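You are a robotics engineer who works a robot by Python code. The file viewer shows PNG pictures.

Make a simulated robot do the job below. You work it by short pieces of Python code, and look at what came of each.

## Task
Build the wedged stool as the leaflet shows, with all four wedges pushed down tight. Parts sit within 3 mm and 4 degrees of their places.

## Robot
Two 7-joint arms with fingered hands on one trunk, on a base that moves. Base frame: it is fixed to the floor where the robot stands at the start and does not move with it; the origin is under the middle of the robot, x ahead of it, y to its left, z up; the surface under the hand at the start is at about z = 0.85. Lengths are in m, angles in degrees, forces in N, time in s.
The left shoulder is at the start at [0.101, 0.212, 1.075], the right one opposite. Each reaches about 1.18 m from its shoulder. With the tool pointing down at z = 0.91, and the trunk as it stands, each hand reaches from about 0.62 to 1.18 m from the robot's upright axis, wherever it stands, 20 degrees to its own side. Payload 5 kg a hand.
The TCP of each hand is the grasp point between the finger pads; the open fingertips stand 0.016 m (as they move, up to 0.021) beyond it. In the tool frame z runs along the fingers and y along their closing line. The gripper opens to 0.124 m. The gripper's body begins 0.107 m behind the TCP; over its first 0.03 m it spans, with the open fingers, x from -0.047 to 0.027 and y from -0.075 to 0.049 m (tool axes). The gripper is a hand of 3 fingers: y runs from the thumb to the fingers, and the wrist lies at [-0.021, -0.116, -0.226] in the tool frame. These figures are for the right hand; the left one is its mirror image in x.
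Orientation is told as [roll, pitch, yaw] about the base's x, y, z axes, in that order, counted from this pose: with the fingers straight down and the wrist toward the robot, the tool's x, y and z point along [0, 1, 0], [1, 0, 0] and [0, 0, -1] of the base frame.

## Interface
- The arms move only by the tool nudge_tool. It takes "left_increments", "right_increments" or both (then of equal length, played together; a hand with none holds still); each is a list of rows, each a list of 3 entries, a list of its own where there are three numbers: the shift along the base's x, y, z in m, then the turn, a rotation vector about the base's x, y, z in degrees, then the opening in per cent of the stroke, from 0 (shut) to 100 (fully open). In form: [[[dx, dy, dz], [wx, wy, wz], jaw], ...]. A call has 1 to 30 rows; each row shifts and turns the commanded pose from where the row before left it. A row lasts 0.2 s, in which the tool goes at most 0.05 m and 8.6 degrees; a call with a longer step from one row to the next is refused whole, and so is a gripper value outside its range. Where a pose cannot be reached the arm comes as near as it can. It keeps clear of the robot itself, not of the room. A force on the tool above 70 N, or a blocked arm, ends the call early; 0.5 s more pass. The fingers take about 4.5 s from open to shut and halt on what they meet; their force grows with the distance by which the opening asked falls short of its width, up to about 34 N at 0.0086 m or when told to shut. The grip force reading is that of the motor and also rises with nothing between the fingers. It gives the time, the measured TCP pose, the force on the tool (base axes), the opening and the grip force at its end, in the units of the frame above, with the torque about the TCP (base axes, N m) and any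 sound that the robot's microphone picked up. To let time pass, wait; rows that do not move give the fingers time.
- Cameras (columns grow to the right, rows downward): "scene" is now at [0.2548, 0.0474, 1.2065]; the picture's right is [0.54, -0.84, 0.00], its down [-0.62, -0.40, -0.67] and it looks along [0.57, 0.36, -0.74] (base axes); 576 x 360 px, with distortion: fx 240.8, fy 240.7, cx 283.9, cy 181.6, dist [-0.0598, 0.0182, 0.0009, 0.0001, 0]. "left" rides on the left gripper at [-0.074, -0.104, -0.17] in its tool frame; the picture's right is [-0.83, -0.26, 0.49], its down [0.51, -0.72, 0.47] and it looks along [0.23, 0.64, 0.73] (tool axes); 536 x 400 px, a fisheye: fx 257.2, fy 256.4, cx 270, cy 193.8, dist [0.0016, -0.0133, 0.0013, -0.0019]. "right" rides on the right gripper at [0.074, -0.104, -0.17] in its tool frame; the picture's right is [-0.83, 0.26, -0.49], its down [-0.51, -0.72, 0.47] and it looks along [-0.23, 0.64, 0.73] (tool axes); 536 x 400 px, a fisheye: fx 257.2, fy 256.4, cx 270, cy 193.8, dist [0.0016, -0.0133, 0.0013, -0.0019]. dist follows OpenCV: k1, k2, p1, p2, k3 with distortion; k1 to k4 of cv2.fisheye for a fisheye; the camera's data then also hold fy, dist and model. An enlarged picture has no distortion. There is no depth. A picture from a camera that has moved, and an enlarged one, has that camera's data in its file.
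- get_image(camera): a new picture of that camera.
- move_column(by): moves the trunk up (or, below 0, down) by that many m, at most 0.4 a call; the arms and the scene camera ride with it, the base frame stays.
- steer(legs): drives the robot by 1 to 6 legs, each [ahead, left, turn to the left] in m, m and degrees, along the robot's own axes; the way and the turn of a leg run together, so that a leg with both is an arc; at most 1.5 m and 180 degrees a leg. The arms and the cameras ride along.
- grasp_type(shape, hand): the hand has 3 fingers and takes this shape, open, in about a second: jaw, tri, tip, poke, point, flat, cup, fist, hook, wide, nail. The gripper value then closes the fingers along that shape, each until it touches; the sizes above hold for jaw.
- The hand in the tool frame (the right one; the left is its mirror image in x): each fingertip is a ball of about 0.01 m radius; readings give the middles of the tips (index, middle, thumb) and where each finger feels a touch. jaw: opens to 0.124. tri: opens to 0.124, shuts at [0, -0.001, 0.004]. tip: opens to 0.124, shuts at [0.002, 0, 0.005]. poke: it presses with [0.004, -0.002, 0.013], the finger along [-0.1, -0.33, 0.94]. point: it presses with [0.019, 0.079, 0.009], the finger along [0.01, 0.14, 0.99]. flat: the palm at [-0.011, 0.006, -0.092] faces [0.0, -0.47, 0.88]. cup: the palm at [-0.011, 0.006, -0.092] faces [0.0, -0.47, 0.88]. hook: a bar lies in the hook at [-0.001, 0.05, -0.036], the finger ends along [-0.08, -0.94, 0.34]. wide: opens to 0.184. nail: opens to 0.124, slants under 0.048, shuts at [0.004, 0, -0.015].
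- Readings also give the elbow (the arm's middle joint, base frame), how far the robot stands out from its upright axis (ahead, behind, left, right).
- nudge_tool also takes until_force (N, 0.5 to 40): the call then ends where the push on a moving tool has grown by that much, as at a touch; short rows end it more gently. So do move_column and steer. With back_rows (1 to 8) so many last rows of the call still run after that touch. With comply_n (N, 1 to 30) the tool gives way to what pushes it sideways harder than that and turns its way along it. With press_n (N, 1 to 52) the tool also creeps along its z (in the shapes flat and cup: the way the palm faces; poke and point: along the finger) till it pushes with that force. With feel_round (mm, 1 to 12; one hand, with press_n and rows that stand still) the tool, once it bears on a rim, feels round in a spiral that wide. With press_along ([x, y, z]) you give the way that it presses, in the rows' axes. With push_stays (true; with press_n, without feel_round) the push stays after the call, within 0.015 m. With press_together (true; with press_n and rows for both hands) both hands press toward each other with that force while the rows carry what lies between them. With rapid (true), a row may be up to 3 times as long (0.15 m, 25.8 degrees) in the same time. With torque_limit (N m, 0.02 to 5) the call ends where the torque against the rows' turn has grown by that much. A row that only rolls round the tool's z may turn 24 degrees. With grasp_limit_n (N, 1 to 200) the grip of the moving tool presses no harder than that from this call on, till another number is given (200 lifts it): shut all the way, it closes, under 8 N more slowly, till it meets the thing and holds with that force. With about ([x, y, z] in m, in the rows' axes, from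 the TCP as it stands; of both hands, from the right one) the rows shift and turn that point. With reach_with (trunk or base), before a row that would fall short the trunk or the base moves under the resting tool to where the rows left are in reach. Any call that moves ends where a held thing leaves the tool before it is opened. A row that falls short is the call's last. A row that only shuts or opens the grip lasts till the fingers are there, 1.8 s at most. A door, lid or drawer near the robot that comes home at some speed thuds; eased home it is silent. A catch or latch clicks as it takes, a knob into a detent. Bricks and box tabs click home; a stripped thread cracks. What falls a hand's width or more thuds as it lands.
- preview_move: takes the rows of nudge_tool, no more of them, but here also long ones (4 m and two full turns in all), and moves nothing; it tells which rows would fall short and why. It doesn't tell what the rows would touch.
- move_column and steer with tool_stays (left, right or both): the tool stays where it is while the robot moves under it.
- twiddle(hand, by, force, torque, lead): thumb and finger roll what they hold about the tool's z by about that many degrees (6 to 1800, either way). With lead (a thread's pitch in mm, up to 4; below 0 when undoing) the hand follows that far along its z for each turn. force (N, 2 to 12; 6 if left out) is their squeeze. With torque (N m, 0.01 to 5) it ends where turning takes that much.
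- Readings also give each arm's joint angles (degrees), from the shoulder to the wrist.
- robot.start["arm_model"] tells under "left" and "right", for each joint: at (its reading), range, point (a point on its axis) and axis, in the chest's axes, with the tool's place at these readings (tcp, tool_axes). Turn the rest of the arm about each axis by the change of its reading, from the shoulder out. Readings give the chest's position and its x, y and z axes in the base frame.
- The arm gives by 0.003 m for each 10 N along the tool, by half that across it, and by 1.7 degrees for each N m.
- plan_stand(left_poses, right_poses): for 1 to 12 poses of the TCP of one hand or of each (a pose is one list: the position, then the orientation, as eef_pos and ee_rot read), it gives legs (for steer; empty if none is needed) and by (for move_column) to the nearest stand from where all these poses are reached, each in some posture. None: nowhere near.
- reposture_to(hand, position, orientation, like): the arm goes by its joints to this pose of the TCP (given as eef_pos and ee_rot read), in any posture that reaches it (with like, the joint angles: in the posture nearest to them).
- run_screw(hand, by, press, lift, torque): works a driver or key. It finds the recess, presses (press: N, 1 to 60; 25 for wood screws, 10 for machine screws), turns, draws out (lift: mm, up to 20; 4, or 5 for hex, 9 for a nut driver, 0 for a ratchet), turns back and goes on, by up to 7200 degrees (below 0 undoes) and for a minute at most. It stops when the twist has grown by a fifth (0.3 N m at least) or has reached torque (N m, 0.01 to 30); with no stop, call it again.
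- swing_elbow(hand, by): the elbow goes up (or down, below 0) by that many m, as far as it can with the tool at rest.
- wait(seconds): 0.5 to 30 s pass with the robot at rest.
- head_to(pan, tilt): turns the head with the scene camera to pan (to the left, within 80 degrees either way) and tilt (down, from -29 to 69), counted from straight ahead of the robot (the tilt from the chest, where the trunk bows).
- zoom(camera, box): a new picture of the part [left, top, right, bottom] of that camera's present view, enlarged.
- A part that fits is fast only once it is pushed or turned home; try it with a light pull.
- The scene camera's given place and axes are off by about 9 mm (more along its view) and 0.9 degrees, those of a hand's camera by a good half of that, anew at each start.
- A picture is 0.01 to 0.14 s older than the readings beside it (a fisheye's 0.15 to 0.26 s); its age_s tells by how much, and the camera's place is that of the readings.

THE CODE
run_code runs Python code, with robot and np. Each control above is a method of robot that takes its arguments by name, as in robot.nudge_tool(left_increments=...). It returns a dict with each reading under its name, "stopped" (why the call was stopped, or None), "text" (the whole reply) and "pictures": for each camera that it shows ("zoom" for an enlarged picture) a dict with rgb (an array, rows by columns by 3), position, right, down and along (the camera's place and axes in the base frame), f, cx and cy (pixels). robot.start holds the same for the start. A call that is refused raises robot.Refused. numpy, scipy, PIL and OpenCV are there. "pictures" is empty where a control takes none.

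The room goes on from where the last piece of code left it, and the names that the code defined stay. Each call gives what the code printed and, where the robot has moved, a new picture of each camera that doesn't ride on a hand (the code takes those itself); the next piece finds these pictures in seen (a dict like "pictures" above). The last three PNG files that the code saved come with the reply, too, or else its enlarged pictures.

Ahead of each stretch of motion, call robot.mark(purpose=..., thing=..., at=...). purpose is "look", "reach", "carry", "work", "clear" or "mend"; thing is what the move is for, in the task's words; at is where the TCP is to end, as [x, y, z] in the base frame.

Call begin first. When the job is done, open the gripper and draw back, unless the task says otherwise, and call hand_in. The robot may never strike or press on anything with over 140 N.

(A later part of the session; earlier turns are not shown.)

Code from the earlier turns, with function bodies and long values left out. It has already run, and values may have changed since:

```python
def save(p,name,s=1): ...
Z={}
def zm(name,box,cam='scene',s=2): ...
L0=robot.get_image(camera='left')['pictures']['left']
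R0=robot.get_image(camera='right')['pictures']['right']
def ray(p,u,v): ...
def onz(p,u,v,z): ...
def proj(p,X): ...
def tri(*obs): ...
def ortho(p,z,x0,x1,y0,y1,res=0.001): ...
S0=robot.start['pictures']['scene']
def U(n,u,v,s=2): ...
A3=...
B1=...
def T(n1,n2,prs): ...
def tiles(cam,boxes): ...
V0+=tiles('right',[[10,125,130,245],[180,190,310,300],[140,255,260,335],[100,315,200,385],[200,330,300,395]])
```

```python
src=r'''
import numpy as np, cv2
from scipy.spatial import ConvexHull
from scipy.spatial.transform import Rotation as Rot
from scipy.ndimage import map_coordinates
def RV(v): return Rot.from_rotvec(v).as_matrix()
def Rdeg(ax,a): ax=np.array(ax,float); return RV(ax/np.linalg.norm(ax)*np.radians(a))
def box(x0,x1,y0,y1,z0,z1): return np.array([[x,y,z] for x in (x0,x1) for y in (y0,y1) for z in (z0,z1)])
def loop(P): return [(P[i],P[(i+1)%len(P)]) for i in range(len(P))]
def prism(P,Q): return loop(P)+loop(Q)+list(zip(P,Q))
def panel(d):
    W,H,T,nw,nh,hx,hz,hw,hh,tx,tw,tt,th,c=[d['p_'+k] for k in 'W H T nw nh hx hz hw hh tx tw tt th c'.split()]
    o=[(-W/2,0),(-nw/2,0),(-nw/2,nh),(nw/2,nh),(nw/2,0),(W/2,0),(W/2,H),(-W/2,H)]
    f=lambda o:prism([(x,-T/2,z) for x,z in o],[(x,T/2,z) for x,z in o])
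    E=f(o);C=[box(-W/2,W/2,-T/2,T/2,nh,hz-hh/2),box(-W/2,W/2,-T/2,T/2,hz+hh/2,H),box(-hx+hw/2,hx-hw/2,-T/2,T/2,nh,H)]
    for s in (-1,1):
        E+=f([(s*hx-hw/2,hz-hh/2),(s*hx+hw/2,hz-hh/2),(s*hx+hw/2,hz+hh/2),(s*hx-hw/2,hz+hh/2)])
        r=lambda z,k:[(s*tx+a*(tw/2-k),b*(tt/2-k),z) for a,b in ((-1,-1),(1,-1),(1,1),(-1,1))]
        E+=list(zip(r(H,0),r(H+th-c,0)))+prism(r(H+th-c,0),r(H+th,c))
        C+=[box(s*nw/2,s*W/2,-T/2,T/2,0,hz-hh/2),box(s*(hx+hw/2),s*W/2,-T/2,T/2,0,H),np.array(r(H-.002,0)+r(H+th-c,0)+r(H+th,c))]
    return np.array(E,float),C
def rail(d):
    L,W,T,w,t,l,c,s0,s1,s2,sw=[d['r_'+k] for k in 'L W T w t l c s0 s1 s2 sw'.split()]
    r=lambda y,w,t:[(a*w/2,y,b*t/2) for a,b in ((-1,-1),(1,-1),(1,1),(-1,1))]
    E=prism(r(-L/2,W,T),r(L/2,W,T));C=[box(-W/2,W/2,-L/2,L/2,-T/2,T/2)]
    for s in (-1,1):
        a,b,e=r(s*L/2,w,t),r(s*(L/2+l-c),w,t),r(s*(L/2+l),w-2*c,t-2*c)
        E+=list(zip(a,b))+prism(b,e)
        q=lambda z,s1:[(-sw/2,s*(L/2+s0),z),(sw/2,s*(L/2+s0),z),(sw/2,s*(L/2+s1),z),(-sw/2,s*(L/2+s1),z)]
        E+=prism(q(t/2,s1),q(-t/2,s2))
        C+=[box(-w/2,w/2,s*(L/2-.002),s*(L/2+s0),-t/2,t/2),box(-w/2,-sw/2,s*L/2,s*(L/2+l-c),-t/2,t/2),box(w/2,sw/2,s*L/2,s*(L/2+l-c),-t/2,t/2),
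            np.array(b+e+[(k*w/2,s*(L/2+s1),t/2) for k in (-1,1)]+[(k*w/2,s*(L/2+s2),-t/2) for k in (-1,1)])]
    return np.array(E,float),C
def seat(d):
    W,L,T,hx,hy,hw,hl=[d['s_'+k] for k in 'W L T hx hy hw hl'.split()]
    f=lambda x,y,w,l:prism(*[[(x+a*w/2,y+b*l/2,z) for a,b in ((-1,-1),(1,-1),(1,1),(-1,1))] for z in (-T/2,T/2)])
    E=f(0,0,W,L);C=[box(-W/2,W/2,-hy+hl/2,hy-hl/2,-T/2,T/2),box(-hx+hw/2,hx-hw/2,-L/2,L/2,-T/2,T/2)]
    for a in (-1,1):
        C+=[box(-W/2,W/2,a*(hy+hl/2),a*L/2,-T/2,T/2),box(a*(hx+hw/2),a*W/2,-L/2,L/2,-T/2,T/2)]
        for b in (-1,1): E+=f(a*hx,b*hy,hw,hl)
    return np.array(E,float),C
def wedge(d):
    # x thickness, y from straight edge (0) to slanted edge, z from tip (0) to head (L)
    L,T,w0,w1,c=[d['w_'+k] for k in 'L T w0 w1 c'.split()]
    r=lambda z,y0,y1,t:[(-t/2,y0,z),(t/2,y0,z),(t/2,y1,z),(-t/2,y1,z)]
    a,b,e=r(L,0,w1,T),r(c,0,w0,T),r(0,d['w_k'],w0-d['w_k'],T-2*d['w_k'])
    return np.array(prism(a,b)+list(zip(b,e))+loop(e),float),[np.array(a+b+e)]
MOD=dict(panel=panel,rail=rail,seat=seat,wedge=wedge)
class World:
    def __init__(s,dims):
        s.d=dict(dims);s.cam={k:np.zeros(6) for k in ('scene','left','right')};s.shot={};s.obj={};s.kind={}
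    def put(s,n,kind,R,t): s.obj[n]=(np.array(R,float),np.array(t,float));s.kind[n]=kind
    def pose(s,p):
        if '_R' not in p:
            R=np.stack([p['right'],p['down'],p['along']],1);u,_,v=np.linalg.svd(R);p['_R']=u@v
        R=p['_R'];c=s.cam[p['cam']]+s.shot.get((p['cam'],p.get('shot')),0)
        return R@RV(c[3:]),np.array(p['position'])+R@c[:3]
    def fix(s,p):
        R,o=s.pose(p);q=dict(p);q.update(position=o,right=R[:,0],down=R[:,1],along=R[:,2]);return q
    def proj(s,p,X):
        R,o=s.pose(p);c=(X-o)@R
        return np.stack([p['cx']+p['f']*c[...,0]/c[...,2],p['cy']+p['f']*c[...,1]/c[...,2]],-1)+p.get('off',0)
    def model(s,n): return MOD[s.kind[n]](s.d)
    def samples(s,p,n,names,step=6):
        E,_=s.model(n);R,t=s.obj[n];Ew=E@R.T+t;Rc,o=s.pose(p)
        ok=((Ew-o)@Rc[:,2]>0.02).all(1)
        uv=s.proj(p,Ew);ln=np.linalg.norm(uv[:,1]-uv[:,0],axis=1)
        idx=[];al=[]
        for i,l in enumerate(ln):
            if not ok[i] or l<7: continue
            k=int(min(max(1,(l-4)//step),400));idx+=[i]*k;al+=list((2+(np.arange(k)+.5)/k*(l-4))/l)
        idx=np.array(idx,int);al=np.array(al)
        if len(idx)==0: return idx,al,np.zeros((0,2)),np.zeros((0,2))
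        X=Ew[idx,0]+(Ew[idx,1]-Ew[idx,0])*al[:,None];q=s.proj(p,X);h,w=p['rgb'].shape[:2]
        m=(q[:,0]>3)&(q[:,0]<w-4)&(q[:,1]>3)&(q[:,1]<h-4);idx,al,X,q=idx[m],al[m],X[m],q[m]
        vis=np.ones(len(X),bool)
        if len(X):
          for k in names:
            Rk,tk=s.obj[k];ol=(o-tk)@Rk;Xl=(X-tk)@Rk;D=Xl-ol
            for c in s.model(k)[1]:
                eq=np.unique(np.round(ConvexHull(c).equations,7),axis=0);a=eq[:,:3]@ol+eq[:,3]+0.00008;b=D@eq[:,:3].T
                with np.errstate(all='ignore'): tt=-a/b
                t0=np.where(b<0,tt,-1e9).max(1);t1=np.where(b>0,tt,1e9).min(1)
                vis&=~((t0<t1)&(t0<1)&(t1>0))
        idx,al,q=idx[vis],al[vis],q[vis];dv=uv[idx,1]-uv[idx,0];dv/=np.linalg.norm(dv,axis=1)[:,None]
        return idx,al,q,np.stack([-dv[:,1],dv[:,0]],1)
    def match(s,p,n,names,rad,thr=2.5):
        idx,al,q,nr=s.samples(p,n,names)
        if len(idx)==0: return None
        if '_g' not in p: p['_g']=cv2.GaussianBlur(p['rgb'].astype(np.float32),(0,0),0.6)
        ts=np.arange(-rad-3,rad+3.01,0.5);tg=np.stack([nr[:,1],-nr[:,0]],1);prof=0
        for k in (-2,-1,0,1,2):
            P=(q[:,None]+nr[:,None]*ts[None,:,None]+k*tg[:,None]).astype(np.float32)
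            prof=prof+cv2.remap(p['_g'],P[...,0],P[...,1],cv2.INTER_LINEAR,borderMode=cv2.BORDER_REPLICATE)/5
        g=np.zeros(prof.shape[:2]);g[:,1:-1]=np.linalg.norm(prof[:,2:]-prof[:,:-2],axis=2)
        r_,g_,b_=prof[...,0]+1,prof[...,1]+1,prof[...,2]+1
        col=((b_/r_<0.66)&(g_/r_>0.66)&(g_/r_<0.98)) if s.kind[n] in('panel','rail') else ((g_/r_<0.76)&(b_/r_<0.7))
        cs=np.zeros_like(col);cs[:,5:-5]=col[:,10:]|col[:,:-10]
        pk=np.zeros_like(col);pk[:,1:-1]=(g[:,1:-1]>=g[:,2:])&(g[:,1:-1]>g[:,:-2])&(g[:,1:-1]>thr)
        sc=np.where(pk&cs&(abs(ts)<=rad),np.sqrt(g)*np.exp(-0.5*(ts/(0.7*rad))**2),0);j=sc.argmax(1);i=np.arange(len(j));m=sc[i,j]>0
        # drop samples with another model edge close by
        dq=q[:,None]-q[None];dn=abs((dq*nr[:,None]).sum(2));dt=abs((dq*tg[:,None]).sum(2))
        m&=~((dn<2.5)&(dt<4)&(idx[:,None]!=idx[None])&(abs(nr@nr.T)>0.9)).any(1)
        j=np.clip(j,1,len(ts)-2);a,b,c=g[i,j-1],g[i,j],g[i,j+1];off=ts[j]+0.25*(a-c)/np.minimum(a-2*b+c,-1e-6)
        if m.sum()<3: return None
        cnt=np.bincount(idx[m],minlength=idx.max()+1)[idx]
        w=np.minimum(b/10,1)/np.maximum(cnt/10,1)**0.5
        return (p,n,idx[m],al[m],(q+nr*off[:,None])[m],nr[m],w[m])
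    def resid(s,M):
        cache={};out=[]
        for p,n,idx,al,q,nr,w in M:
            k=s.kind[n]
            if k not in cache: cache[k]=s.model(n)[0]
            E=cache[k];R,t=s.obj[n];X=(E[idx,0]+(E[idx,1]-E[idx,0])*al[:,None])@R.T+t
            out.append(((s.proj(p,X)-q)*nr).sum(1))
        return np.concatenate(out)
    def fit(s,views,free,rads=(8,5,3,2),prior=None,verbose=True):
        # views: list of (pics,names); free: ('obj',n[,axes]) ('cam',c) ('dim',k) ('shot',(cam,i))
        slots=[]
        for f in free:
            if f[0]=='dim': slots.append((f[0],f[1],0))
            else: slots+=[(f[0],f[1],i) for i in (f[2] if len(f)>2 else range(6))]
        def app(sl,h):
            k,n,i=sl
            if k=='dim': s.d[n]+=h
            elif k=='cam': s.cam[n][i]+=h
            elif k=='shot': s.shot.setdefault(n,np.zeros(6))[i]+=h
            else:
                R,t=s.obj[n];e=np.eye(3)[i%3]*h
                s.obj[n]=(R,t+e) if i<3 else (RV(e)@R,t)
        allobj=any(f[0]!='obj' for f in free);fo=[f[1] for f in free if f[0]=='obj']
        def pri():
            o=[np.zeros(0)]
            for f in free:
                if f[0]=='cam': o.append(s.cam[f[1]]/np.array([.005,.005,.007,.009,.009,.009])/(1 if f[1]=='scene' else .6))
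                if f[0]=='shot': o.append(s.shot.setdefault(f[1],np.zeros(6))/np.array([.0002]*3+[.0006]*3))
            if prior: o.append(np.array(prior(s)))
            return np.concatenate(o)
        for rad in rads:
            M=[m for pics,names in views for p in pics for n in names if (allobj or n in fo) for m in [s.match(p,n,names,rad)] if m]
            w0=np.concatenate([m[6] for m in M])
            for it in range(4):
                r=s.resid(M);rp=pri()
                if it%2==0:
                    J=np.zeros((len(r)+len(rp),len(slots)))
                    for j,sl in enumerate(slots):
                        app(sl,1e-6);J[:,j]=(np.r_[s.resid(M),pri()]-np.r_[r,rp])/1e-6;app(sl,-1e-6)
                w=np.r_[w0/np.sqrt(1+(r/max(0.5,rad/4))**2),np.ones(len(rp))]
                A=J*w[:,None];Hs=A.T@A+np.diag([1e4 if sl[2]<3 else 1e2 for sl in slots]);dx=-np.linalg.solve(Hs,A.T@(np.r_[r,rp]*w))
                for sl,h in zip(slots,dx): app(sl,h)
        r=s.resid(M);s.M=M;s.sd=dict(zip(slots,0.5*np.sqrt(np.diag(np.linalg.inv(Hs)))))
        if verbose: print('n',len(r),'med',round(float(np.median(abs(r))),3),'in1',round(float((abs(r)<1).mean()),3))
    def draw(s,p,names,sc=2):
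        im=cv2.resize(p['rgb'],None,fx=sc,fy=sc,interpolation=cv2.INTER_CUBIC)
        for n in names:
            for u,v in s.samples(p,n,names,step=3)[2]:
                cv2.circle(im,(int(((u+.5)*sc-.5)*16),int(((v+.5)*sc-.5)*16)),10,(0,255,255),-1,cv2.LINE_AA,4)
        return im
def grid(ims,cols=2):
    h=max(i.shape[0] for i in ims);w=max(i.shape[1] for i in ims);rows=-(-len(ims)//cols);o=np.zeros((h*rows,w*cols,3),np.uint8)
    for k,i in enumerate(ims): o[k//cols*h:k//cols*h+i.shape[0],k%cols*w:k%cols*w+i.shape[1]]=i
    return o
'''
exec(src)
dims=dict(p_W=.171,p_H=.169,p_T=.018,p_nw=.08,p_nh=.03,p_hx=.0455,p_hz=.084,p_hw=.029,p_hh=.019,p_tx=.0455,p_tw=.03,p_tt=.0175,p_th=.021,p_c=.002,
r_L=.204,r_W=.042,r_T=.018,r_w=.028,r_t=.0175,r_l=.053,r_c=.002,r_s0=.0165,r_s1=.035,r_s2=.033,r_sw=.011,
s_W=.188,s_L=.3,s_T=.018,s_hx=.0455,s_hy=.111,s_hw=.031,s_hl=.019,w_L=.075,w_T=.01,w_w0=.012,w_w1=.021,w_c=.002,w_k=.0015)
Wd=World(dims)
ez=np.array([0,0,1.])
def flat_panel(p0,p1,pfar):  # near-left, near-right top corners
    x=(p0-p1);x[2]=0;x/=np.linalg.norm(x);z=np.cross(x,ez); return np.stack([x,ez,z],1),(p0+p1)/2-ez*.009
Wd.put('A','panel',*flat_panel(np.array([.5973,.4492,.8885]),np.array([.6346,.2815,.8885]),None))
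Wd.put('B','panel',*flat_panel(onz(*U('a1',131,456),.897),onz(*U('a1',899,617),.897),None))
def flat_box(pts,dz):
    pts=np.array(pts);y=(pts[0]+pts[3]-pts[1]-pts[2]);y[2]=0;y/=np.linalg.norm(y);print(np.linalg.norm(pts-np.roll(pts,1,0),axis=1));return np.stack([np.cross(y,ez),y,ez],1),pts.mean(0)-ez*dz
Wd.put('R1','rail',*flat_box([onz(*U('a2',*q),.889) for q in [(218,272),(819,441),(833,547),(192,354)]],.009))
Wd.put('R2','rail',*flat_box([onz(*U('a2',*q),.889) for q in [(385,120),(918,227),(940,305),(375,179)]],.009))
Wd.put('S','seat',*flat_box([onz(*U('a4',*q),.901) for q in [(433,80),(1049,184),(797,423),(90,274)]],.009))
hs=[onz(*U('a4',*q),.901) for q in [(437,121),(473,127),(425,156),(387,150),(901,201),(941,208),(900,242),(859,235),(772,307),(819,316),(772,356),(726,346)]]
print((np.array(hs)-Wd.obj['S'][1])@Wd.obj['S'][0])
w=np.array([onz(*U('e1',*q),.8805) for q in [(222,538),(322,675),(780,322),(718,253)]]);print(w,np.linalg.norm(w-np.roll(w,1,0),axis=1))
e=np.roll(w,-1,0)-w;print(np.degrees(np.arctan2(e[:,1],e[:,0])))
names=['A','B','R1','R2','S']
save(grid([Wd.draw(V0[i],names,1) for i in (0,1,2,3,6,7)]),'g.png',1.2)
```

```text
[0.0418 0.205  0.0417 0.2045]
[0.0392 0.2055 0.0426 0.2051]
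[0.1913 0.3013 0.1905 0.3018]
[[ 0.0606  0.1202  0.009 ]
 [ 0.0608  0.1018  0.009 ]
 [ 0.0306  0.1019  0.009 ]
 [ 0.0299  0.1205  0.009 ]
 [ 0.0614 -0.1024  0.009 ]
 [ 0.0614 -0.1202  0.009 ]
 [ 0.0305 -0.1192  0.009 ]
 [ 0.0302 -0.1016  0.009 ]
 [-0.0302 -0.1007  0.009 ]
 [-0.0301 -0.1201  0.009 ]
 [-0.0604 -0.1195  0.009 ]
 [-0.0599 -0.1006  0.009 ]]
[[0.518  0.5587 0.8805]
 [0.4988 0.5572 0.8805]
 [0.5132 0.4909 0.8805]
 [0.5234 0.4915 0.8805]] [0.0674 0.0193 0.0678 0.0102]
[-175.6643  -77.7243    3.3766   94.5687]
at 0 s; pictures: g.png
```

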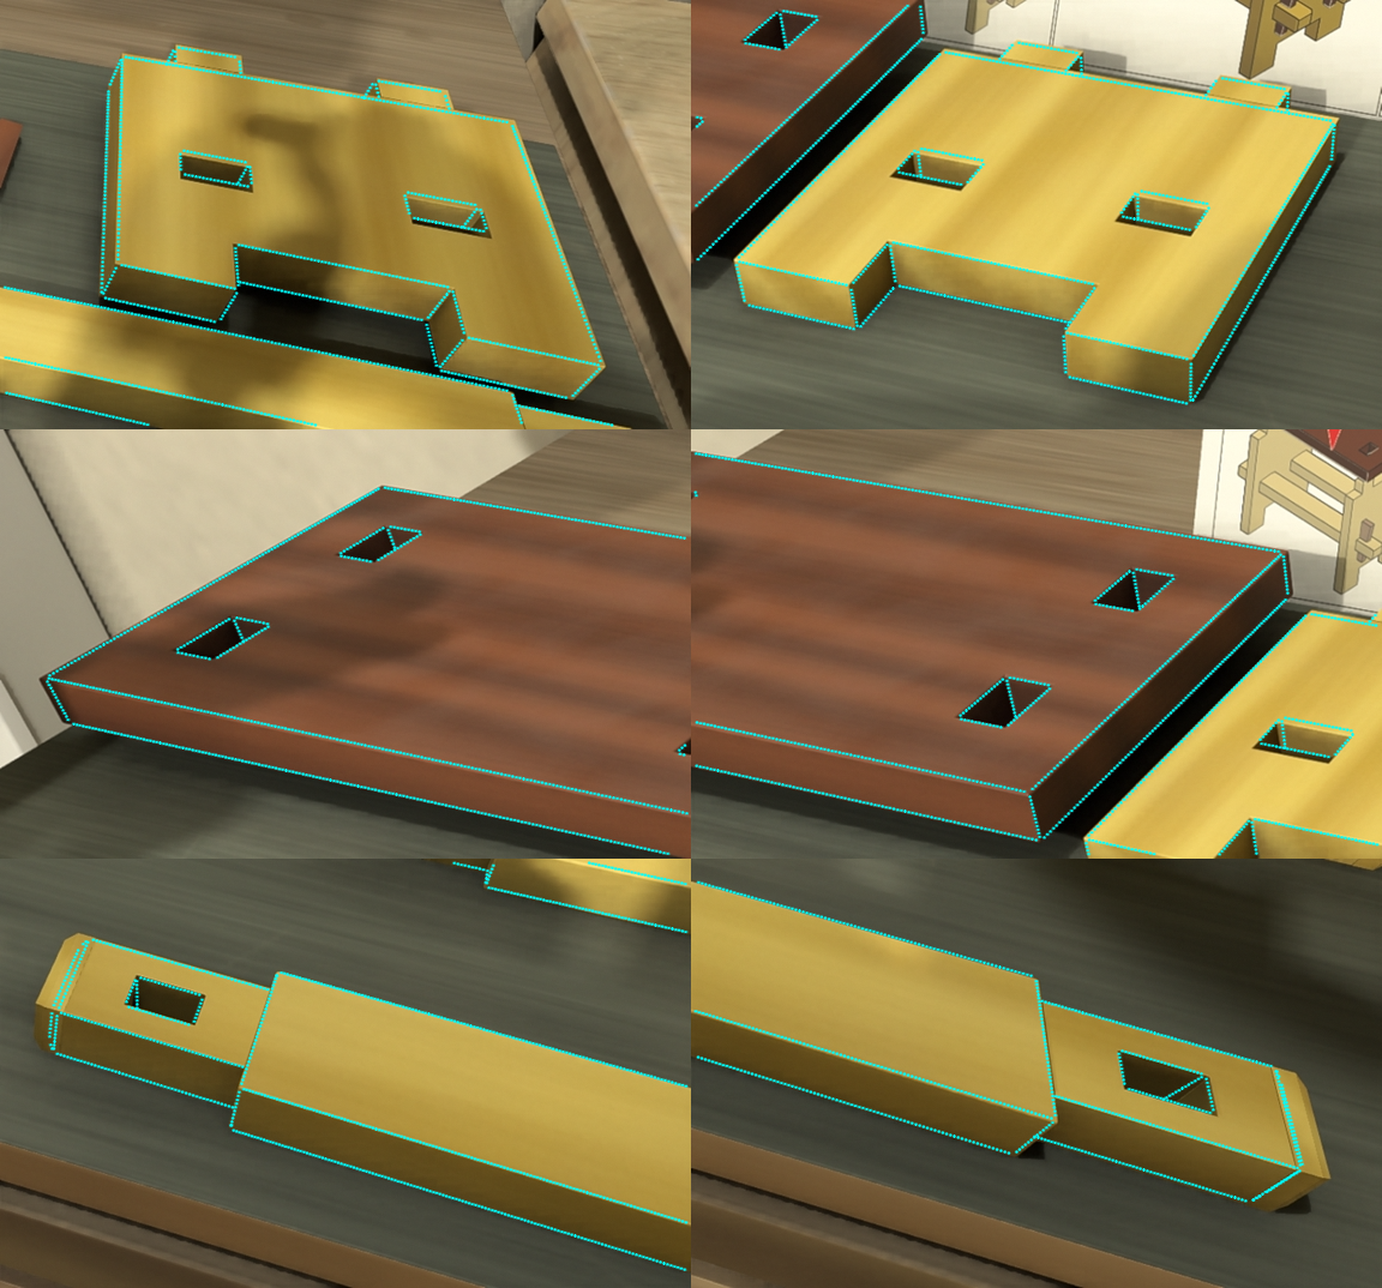

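```python
from scipy.optimize import least_squares
Wd.d.update(r_l=.06,p_H=.172,p_hz=.083,s_W=.19,s_L=.301,w_L=.07,w_w0=.0102,w_w1=.0193)
for k in Z: Z[k]['cam']={'b1':'left','e1':'left','l1':'right','b2':'right','c1':'right','c2':'right','e2':'right','e3':'right'}.get(k,'scene')
cor={'left':[(onz(*U('a3',*a),.8885),U('b1',*b)) for a,b in zip(A3,B1)]+[(onz(*U('a4',*a),.8805),U('b1',*b)) for a,b in [((398,533),(541,694)),((445,502),(514,659)),((58,620),(547,936)),((102,583),(509,893))]],
'right':[(onz(*U('a1',*a),.897),U('c1',*b)) for a,b in [((131,456),(407,603)),((320,494),(558,636)),((758,231),(924,236)),((141,126),(505,86))]]+[(onz(*U('a2',*a),.889),U('c2',*b)) for a,b in [((218,272),(438,433)),((819,441),(901,482)),((833,547),(889,601)),((192,354),(387,574))]]+[(onz(*U('a3',*a),.8885),U('b2',*b)) for a,b in [((132,467),(234,931)),((808,614),(536,994)),((1022,258),(629,842)),((441,156),(421,772))]]}
for c in cor:
    def f(x):
        Wd.cam[c]=x;return np.r_[np.concatenate([Wd.proj(p,X)-[u,v] for X,(p,u,v) in cor[c]]),x/.01]
    s=least_squares(f,np.zeros(6),x_scale=.01);Wd.cam[c]=s.x;print(c,s.x,np.abs(s.fun).max())
def wedge_from(pts):  # head1, head2, tip2, tip1 on the top face
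    w=np.array(pts);h=w[1]-w[0];h/=np.linalg.norm(h);e1=w[0]-w[3];e2=w[1]-w[2];e1/=np.linalg.norm(e1);e2/=np.linalg.norm(e2)
    print('angles',np.degrees(np.arcsin(h@e1)),np.degrees(np.arcsin(h@e2)))
    z,y,hd=(e1,h,w[0]) if abs(h@e1)<abs(h@e2) else (e2,-h,w[1]);y=y-z*(y@z);y/=np.linalg.norm(y)
    return np.stack([np.cross(y,z),y,z],1),hd-z*.07-ez*.005
def oz(n,q,z): p,u,v=U(n,*q);return onz(Wd.fix(p),u,v,z)
Wd.put('W1','wedge',*wedge_from([oz('e1',q,.8805) for q in [(222,538),(322,675),(780,322),(718,253)]]))
Wd.put('W2','wedge',*wedge_from([oz('d3',q,.8805) for q in [(120,356),(194,292),(515,337),(480,373)]]))
Wd.put('W3','wedge',*wedge_from([oz('a5',q,.8805) for q in [(134,341),(196,344),(311,219),(284,217)]]))
Wd.put('W4','wedge',*wedge_from([oz('c1',q,.8805) for q in [(207,379),(273,411),(346,213),(316,198)]]))
names=['A','B','R1','R2','S','W1','W2','W3','W4']
import time;t0=time.time()
Wd.fit([(V0,names)],[('obj',n) for n in names]+[('cam',c) for c in Wd.cam]+[('dim',k) for k in Wd.d if k not in('w_k','w_c','p_c','r_c')],rads=(6,4,3,2))
print(time.time()-t0)
def report(names):
    for n in names:
        R,t=Wd.obj[n];print(n,t,'x',R[:,0],'y',R[:,1],'z',R[:,2])
print({k:round(v*1000,2) for k,v in Wd.d.items()});print(Wd.cam);report(names)
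save(grid([Wd.draw(V0[i],names,1) for i in (0,4,5,10,6,7)]),'g.png',1.2)
save(grid([Wd.draw(V0[i],names,1) for i in (12,14,15,17,19,20)],3),'g2.png',1)
```

```text
left [-0.0028 -0.0033 -0.007  -0.011  -0.0029 -0.0056] 1.1595987856719034
right [ 0.004  -0.0001  0.0036 -0.0012  0.0005 -0.0031] 1.5698761458286867
angles 0.18775263341900988 7.888982695872206
angles -8.13498267971064 -0.46857707566398843
angles -1.6660268944183985 6.992370093135005
angles -3.203696176742032 5.5916950823655664
n 7419 med 0.137 in1 0.985
4.067515850067139
{'p_W': np.float64(171.31), 'p_H': np.float64(171.02), 'p_T': np.float64(17.54), 'p_nw': np.float64(80.8), 'p_nh': np.float64(30.14), 'p_hx': np.float64(45.3), 'p_hz': np.float64(79.52), 'p_hw': np.float64(29.22), 'p_hh': np.float64(19.02), 'p_tx': np.float64(45.35), 'p_tw': np.float64(30.42), 'p_tt': np.float64(17.69), 'p_th': np.float64(19.45), 'p_c': 2.0, 'r_L': np.float64(202.95), 'r_W': np.float64(42.13), 'r_T': np.float64(17.27), 'r_w': np.float64(28.21), 'r_t': np.float64(17.91), 'r_l': np.float64(58.68), 'r_c': 2.0, 'r_s0': np.float64(15.44), 'r_s1': np.float64(34.57), 'r_s2': np.float64(34.54), 'r_sw': np.float64(11.01), 's_W': np.float64(191.08), 's_L': np.float64(302.43), 's_T': np.float64(17.21), 's_hx': np.float64(45.24), 's_hy': np.float64(110.96), 's_hw': np.float64(30.99), 's_hl': np.float64(19.68), 'w_L': np.float64(70.6), 'w_T': np.float64(10.01), 'w_w0': np.float64(10.6), 'w_w1': np.float64(20.31), 'w_c': 2.0, 'w_k': 1.5}
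{'scene': array([-0.0037,  0.0006,  0.004 ,  0.0028,  0.0059, -0.0024]), 'left': array([-0.0016, -0.0018, -0.0038, -0.0064, -0.001 , -0.0035]), 'right': array([-0.0001,  0.0017,  0.0039, -0.0003,  0.0057,  0.0008])}
A [0.6156 0.3655 0.8796] x [-0.2123  0.9772 -0.0073] y [-0.0065  0.006   1.    ] z [0.9772 0.2124 0.0051]
B [ 0.7093 -0.0423  0.8905] x [-0.2142  0.9768 -0.0071] y [-0.0067  0.0058  1.    ] z [0.9768 0.2142 0.0052]
R1 [0.5364 0.0161 0.8812] x [0.9824 0.1866 0.0046] y [-0.1866  0.9824 -0.0072] z [-0.0059  0.0062  1.    ]
R2 [ 0.6613 -0.0082  0.882 ] x [0.9713 0.2377 0.0086] y [-0.2376  0.9713 -0.0075] z [-0.0101  0.0053  0.9999]
S [0.6549 0.6348 0.8903] x [0.9769 0.2138 0.0049] y [-0.2138  0.9769 -0.0062] z [-0.0061  0.005   1.    ]
W1 [0.5235 0.4889 0.874 ] x [ 0.0074 -0.006  -1.    ] y [-0.9971 -0.0754 -0.0069] z [-0.0753  0.9971 -0.0065]
W2 [0.4547 0.5467 0.8734] x [ 0.0043 -0.0044 -1.    ] y [-0.9379 -0.347  -0.0025] z [-0.3469  0.9379 -0.0056]
W3 [0.4152 0.7389 0.8721] x [ 0.0053 -0.0024 -1.    ] y [ 0.4522 -0.8919  0.0046] z [-0.8919 -0.4522 -0.0037]
W4 [0.7988 0.1142 0.8775] x [-0.0003 -0.0088 -1.    ] y [-0.0339 -0.9994  0.0088] z [-0.9994  0.0339 -0.    ]
at 0 s; pictures: g.png, g2.png
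```

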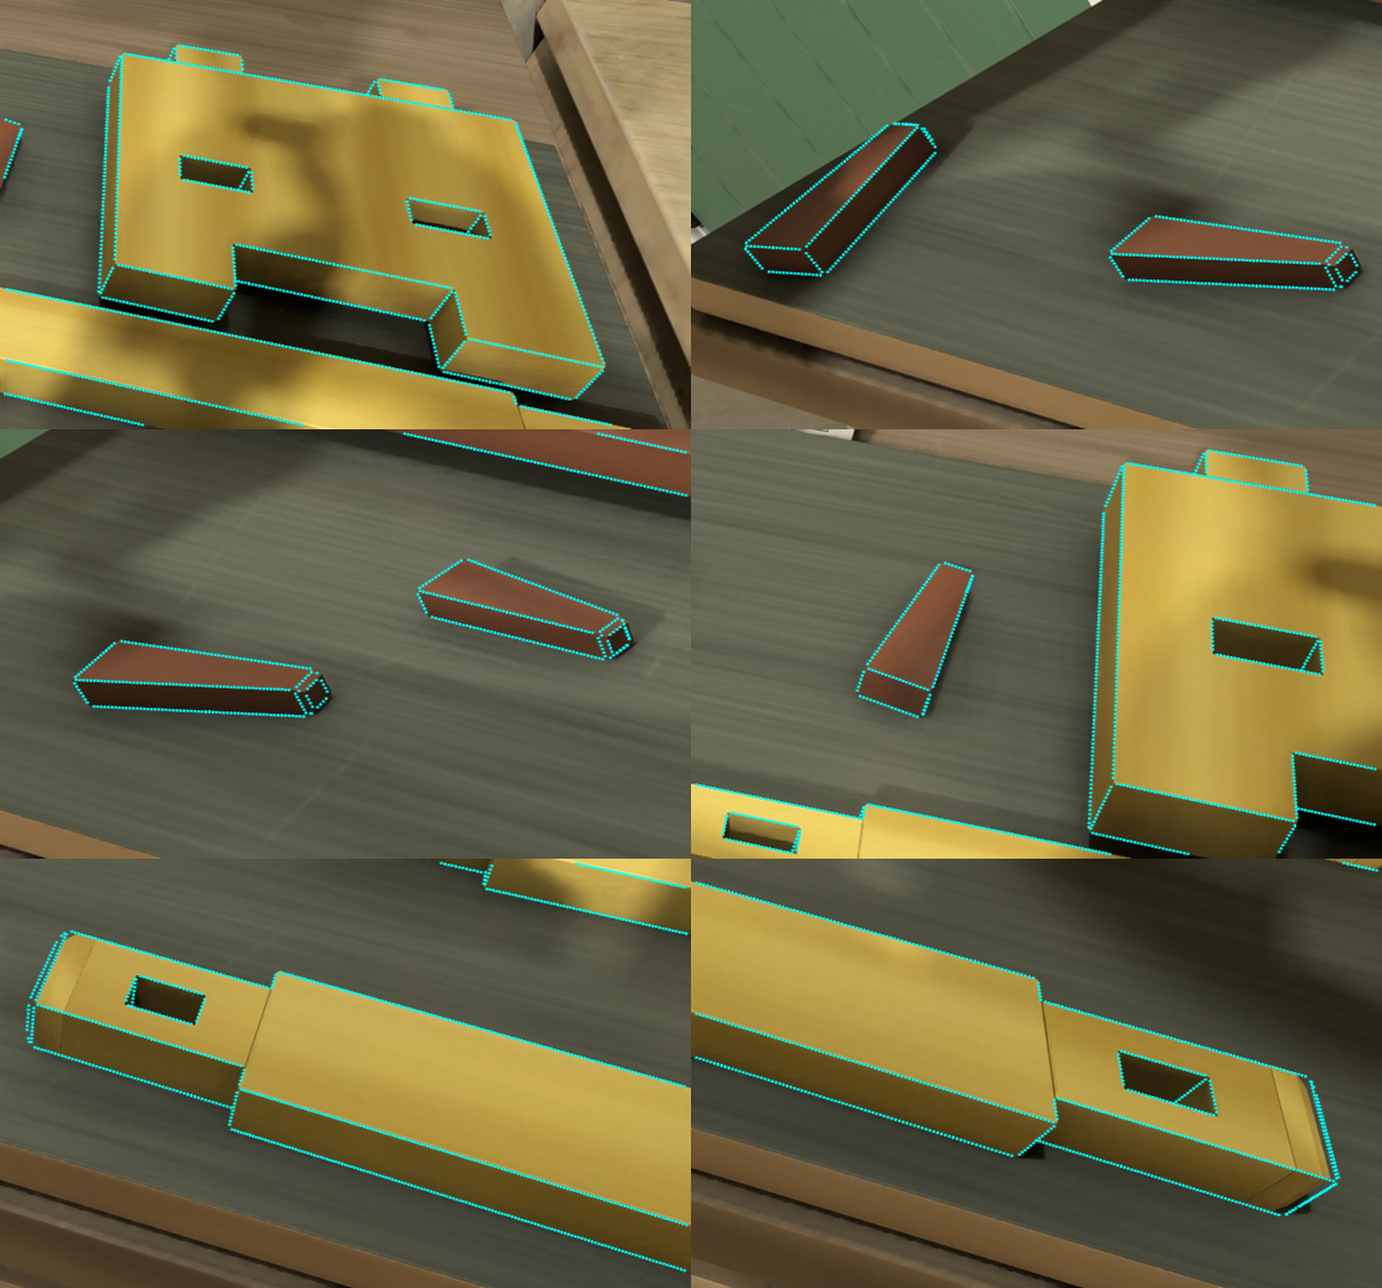

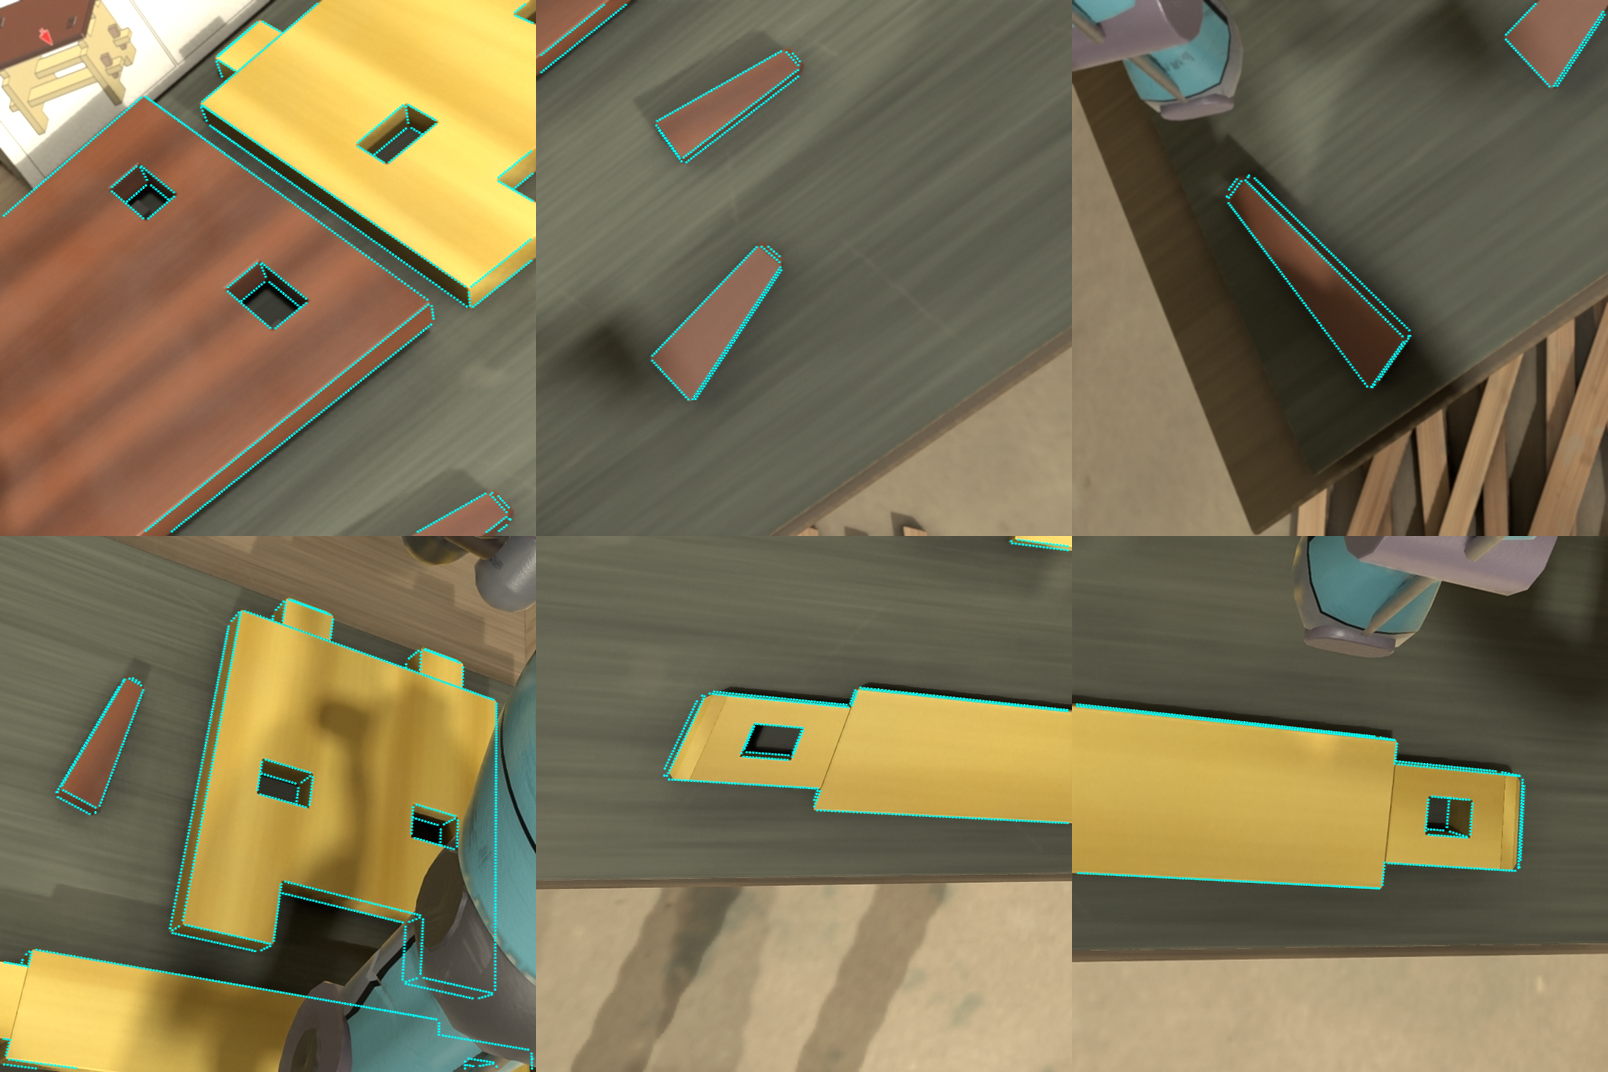

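```python
Wd.d.update(p_W=.17,s_L=.3,s_W=.19,p_hx=.045,p_tx=.045,s_hx=.045,w_c=.003,w_k=.001)
upax=dict(panel=1,rail=2,seat=2,wedge=0)
def level(ns): return lambda s:np.concatenate([s.obj[n][0][:2,upax[s.kind[n]]]/0.0002 for n in ns])
Wd.fit([(V0,names)],[('obj',n) for n in names]+[('cam',c) for c in Wd.cam]+[('dim',k) for k in Wd.d if k not in('w_k','w_c','p_c','r_c','p_W','s_L','s_W','p_hx','p_tx','s_hx')],rads=(5,3,2,2),prior=level(names))
print({k:round(float(v)*1000,2) for k,v in Wd.d.items()});print(Wd.cam);report(names)
AM=robot.start['arm_model']
def fk_chest(h,q):
    m=AM[h];R=np.eye(3);t=np.zeros(3);pts=[];axs=[]
    for i in range(7):
        a=np.array(m['axis'][i]);a/=np.linalg.norm(a);p=np.array(m['point'][i]);pts.append(R@p+t);axs.append(R@a)
        Ri=RV(a*np.radians(q[i]-m['at'][i]));t=R@(p-Ri@p)+t;R=R@Ri
    return R@np.array(m['tool_axes']).T,R@np.array(m['tcp'])+t,np.array(pts),np.array(axs)
R00=np.array([[0,1,0],[1,0,0],[0,0,-1.]]).T
def rot2R(e): return Rot.from_euler('xyz',e,degrees=True).as_matrix()@R00
def R2rot(R): return Rot.from_matrix(R@R00.T).as_euler('xyz',degrees=True)
def ik(h,q0,R,p,chest,n=60):
    Rc,pc=chest;Rt=Rc.T@R;pt=Rc.T@(p-pc);q=np.array(q0,float);rg=np.array(AM[h]['range']);mid=rg.mean(1);hw=(rg[:,1]-rg[:,0])/2
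    for it in range(n):
        Rk,pk,P,A=fk_chest(h,q);e=np.r_[pt-pk,0.3*Rot.from_matrix(Rt@Rk.T).as_rotvec()]
        J=np.vstack([np.cross(A,pk-P).T,0.3*A.T]);x=(q-mid)/hw
        Jp=J.T@np.linalg.inv(J@J.T+1e-4*np.eye(6));dq=Jp@e+(np.eye(7)-Jp@J)@(-0.15*x**7)*(it<n-8)
        act=((x>=.999)&(dq>0))|((x<=-.999)&(dq<0))
        if act.any():
            J2=J*(~act);dq=J2.T@np.linalg.solve(J2@J2.T+1e-4*np.eye(6),e)
        dq=np.degrees(dq);dq*=min(1,15/max(abs(dq).max(),1e-9));q=np.clip(q+dq,rg[:,0],rg[:,1])
    Rk,pk,P,A=fk_chest(h,q);e=np.r_[pt-pk,0.3*Rot.from_matrix(Rt@Rk.T).as_rotvec()]
    return q,np.linalg.norm(e),P@Rc.T+pc
th=np.radians(12.35);uu=np.array([np.cos(th),np.sin(th),0]);vv=np.cross(ez,uu);RB=np.stack([uu,vv,ez],1)
def Bn(u,v,z): return RB@np.array([u,v,z])
def toB(p): return np.array(p)@RB
for n in names: print(n,toB(Wd.obj[n][1]))
S0['cam']='scene';L0['cam']='left';R0['cam']='right'
print('mat front left',toB(oz('a5',(46,362),.872)),'front right',toB(oz('e3',(1040,880),.872)),'rear',toB(oz('e2',(600,497),.872)))
print('leaflet',[toB(tri((Wd.fix(L0),*a),(Wd.fix(Z['l1']),b[0]/2,b[1]/2))[0]) for a,b in [((222,53),(422,361)),((424,62),(927,1038))]],toB(oz('b1',(277,342),.872)))
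print(robot.plan_stand(right_poses=[[.536,.016,.882,0,0,11],[.66,-.008,.882,0,0,13],[.82,-.02,.88,0,0,-78]],left_poses=[[.72,.39,.87,0,0,102],[.39,.72,.875,0,0,-63],[.51,.52,.875,0,0,0]])['text'])
```

```text
n 7447 med 0.139 in1 0.983
{'p_W': 170.0, 'p_H': 169.88, 'p_T': 17.39, 'p_nw': 80.2, 'p_nh': 29.94, 'p_hx': 45.0, 'p_hz': 78.97, 'p_hw': 29.0, 'p_hh': 18.89, 'p_tx': 45.0, 'p_tw': 30.2, 'p_tt': 17.68, 'p_th': 19.21, 'p_c': 2.0, 'r_L': 201.45, 'r_W': 41.83, 'r_T': 17.16, 'r_w': 28.01, 'r_t': 17.78, 'r_l': 58.25, 'r_c': 2.0, 'r_s0': 15.33, 'r_s1': 34.32, 'r_s2': 34.33, 'r_sw': 10.94, 's_W': 190.0, 's_L': 300.0, 's_T': 16.93, 's_hx': 45.0, 's_hy': 110.1, 's_hw': 30.8, 's_hl': 19.53, 'w_L': 70.24, 'w_T': 9.94, 'w_w0': 10.63, 'w_w1': 20.14, 'w_c': 3.0, 'w_k': 1.0}
{'scene': array([-0.0051, -0.0016,  0.005 ,  0.0007,  0.0001,  0.003 ]), 'left': array([-0.0006, -0.0033, -0.0055, -0.0109, -0.0031,  0.0009]), 'right': array([-0.0017,  0.0023,  0.0046, -0.0035, -0.0014,  0.003 ])}
A [0.612  0.3673 0.8823] x [-0.2124  0.9772 -0.    ] y [-0.  0.  1.] z [0.9772 0.2124 0.    ]
B [ 0.7052 -0.0375  0.8903] x [-0.2141  0.9768 -0.    ] y [-0.  0.  1.] z [0.9768 0.2141 0.    ]
R1 [0.5335 0.0205 0.8824] x [ 0.9824  0.1869 -0.    ] y [-0.1869  0.9824 -0.0001] z [-0.      0.0001  1.    ]
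R2 [ 0.6576 -0.0036  0.8824] x [0.9712 0.2383 0.    ] y [-0.2383  0.9712 -0.    ] z [-0.  0.  1.]
S [0.6512 0.6345 0.8943] x [ 0.9769  0.2139 -0.    ] y [-0.2139  0.9769  0.0001] z [ 0.     -0.0001  1.    ]
W1 [0.5207 0.4892 0.8782] x [ 0.  0. -1.] y [-0.997  -0.0772 -0.    ] z [-0.0772  0.997   0.    ]
W2 [0.4524 0.5469 0.8783] x [-0.  0. -1.] y [-0.9379 -0.3469  0.    ] z [-0.3469  0.9379  0.    ]
W3 [0.4131 0.7376 0.8783] x [-0. -0. -1.] y [ 0.4541 -0.891  -0.    ] z [-0.891  -0.4541  0.    ]
W4 [0.7941 0.118  0.8782] x [-0. -0. -1.] y [-0.0336 -0.9994  0.    ] z [-0.9994  0.0336  0.    ]
A [0.6764 0.2279 0.8823]
B [ 0.6808 -0.1874  0.8903]
R1 [ 0.5256 -0.0941  0.8824]
R2 [ 0.6416 -0.1441  0.8824]
S [0.7718 0.4805 0.8943]
W1 [0.6133 0.3665 0.8782]
W2 [0.5589 0.4375 0.8783]
W3 [0.5613 0.6321 0.8783]
W4 [ 0.801  -0.0546  0.8782]
mat front left [0.4843 0.6506 0.872 ] front right [ 0.4838 -0.3107  0.872 ] rear [ 0.8841 -0.1912  0.872 ]
leaflet [array([1.0457, 0.3968, 1.1219]), array([ 0.9035, -0.0212,  0.8529])] [0.8958 0.4016 0.872 ]
legs: []
by: 0.0
at 0 s; pictures: scene
```

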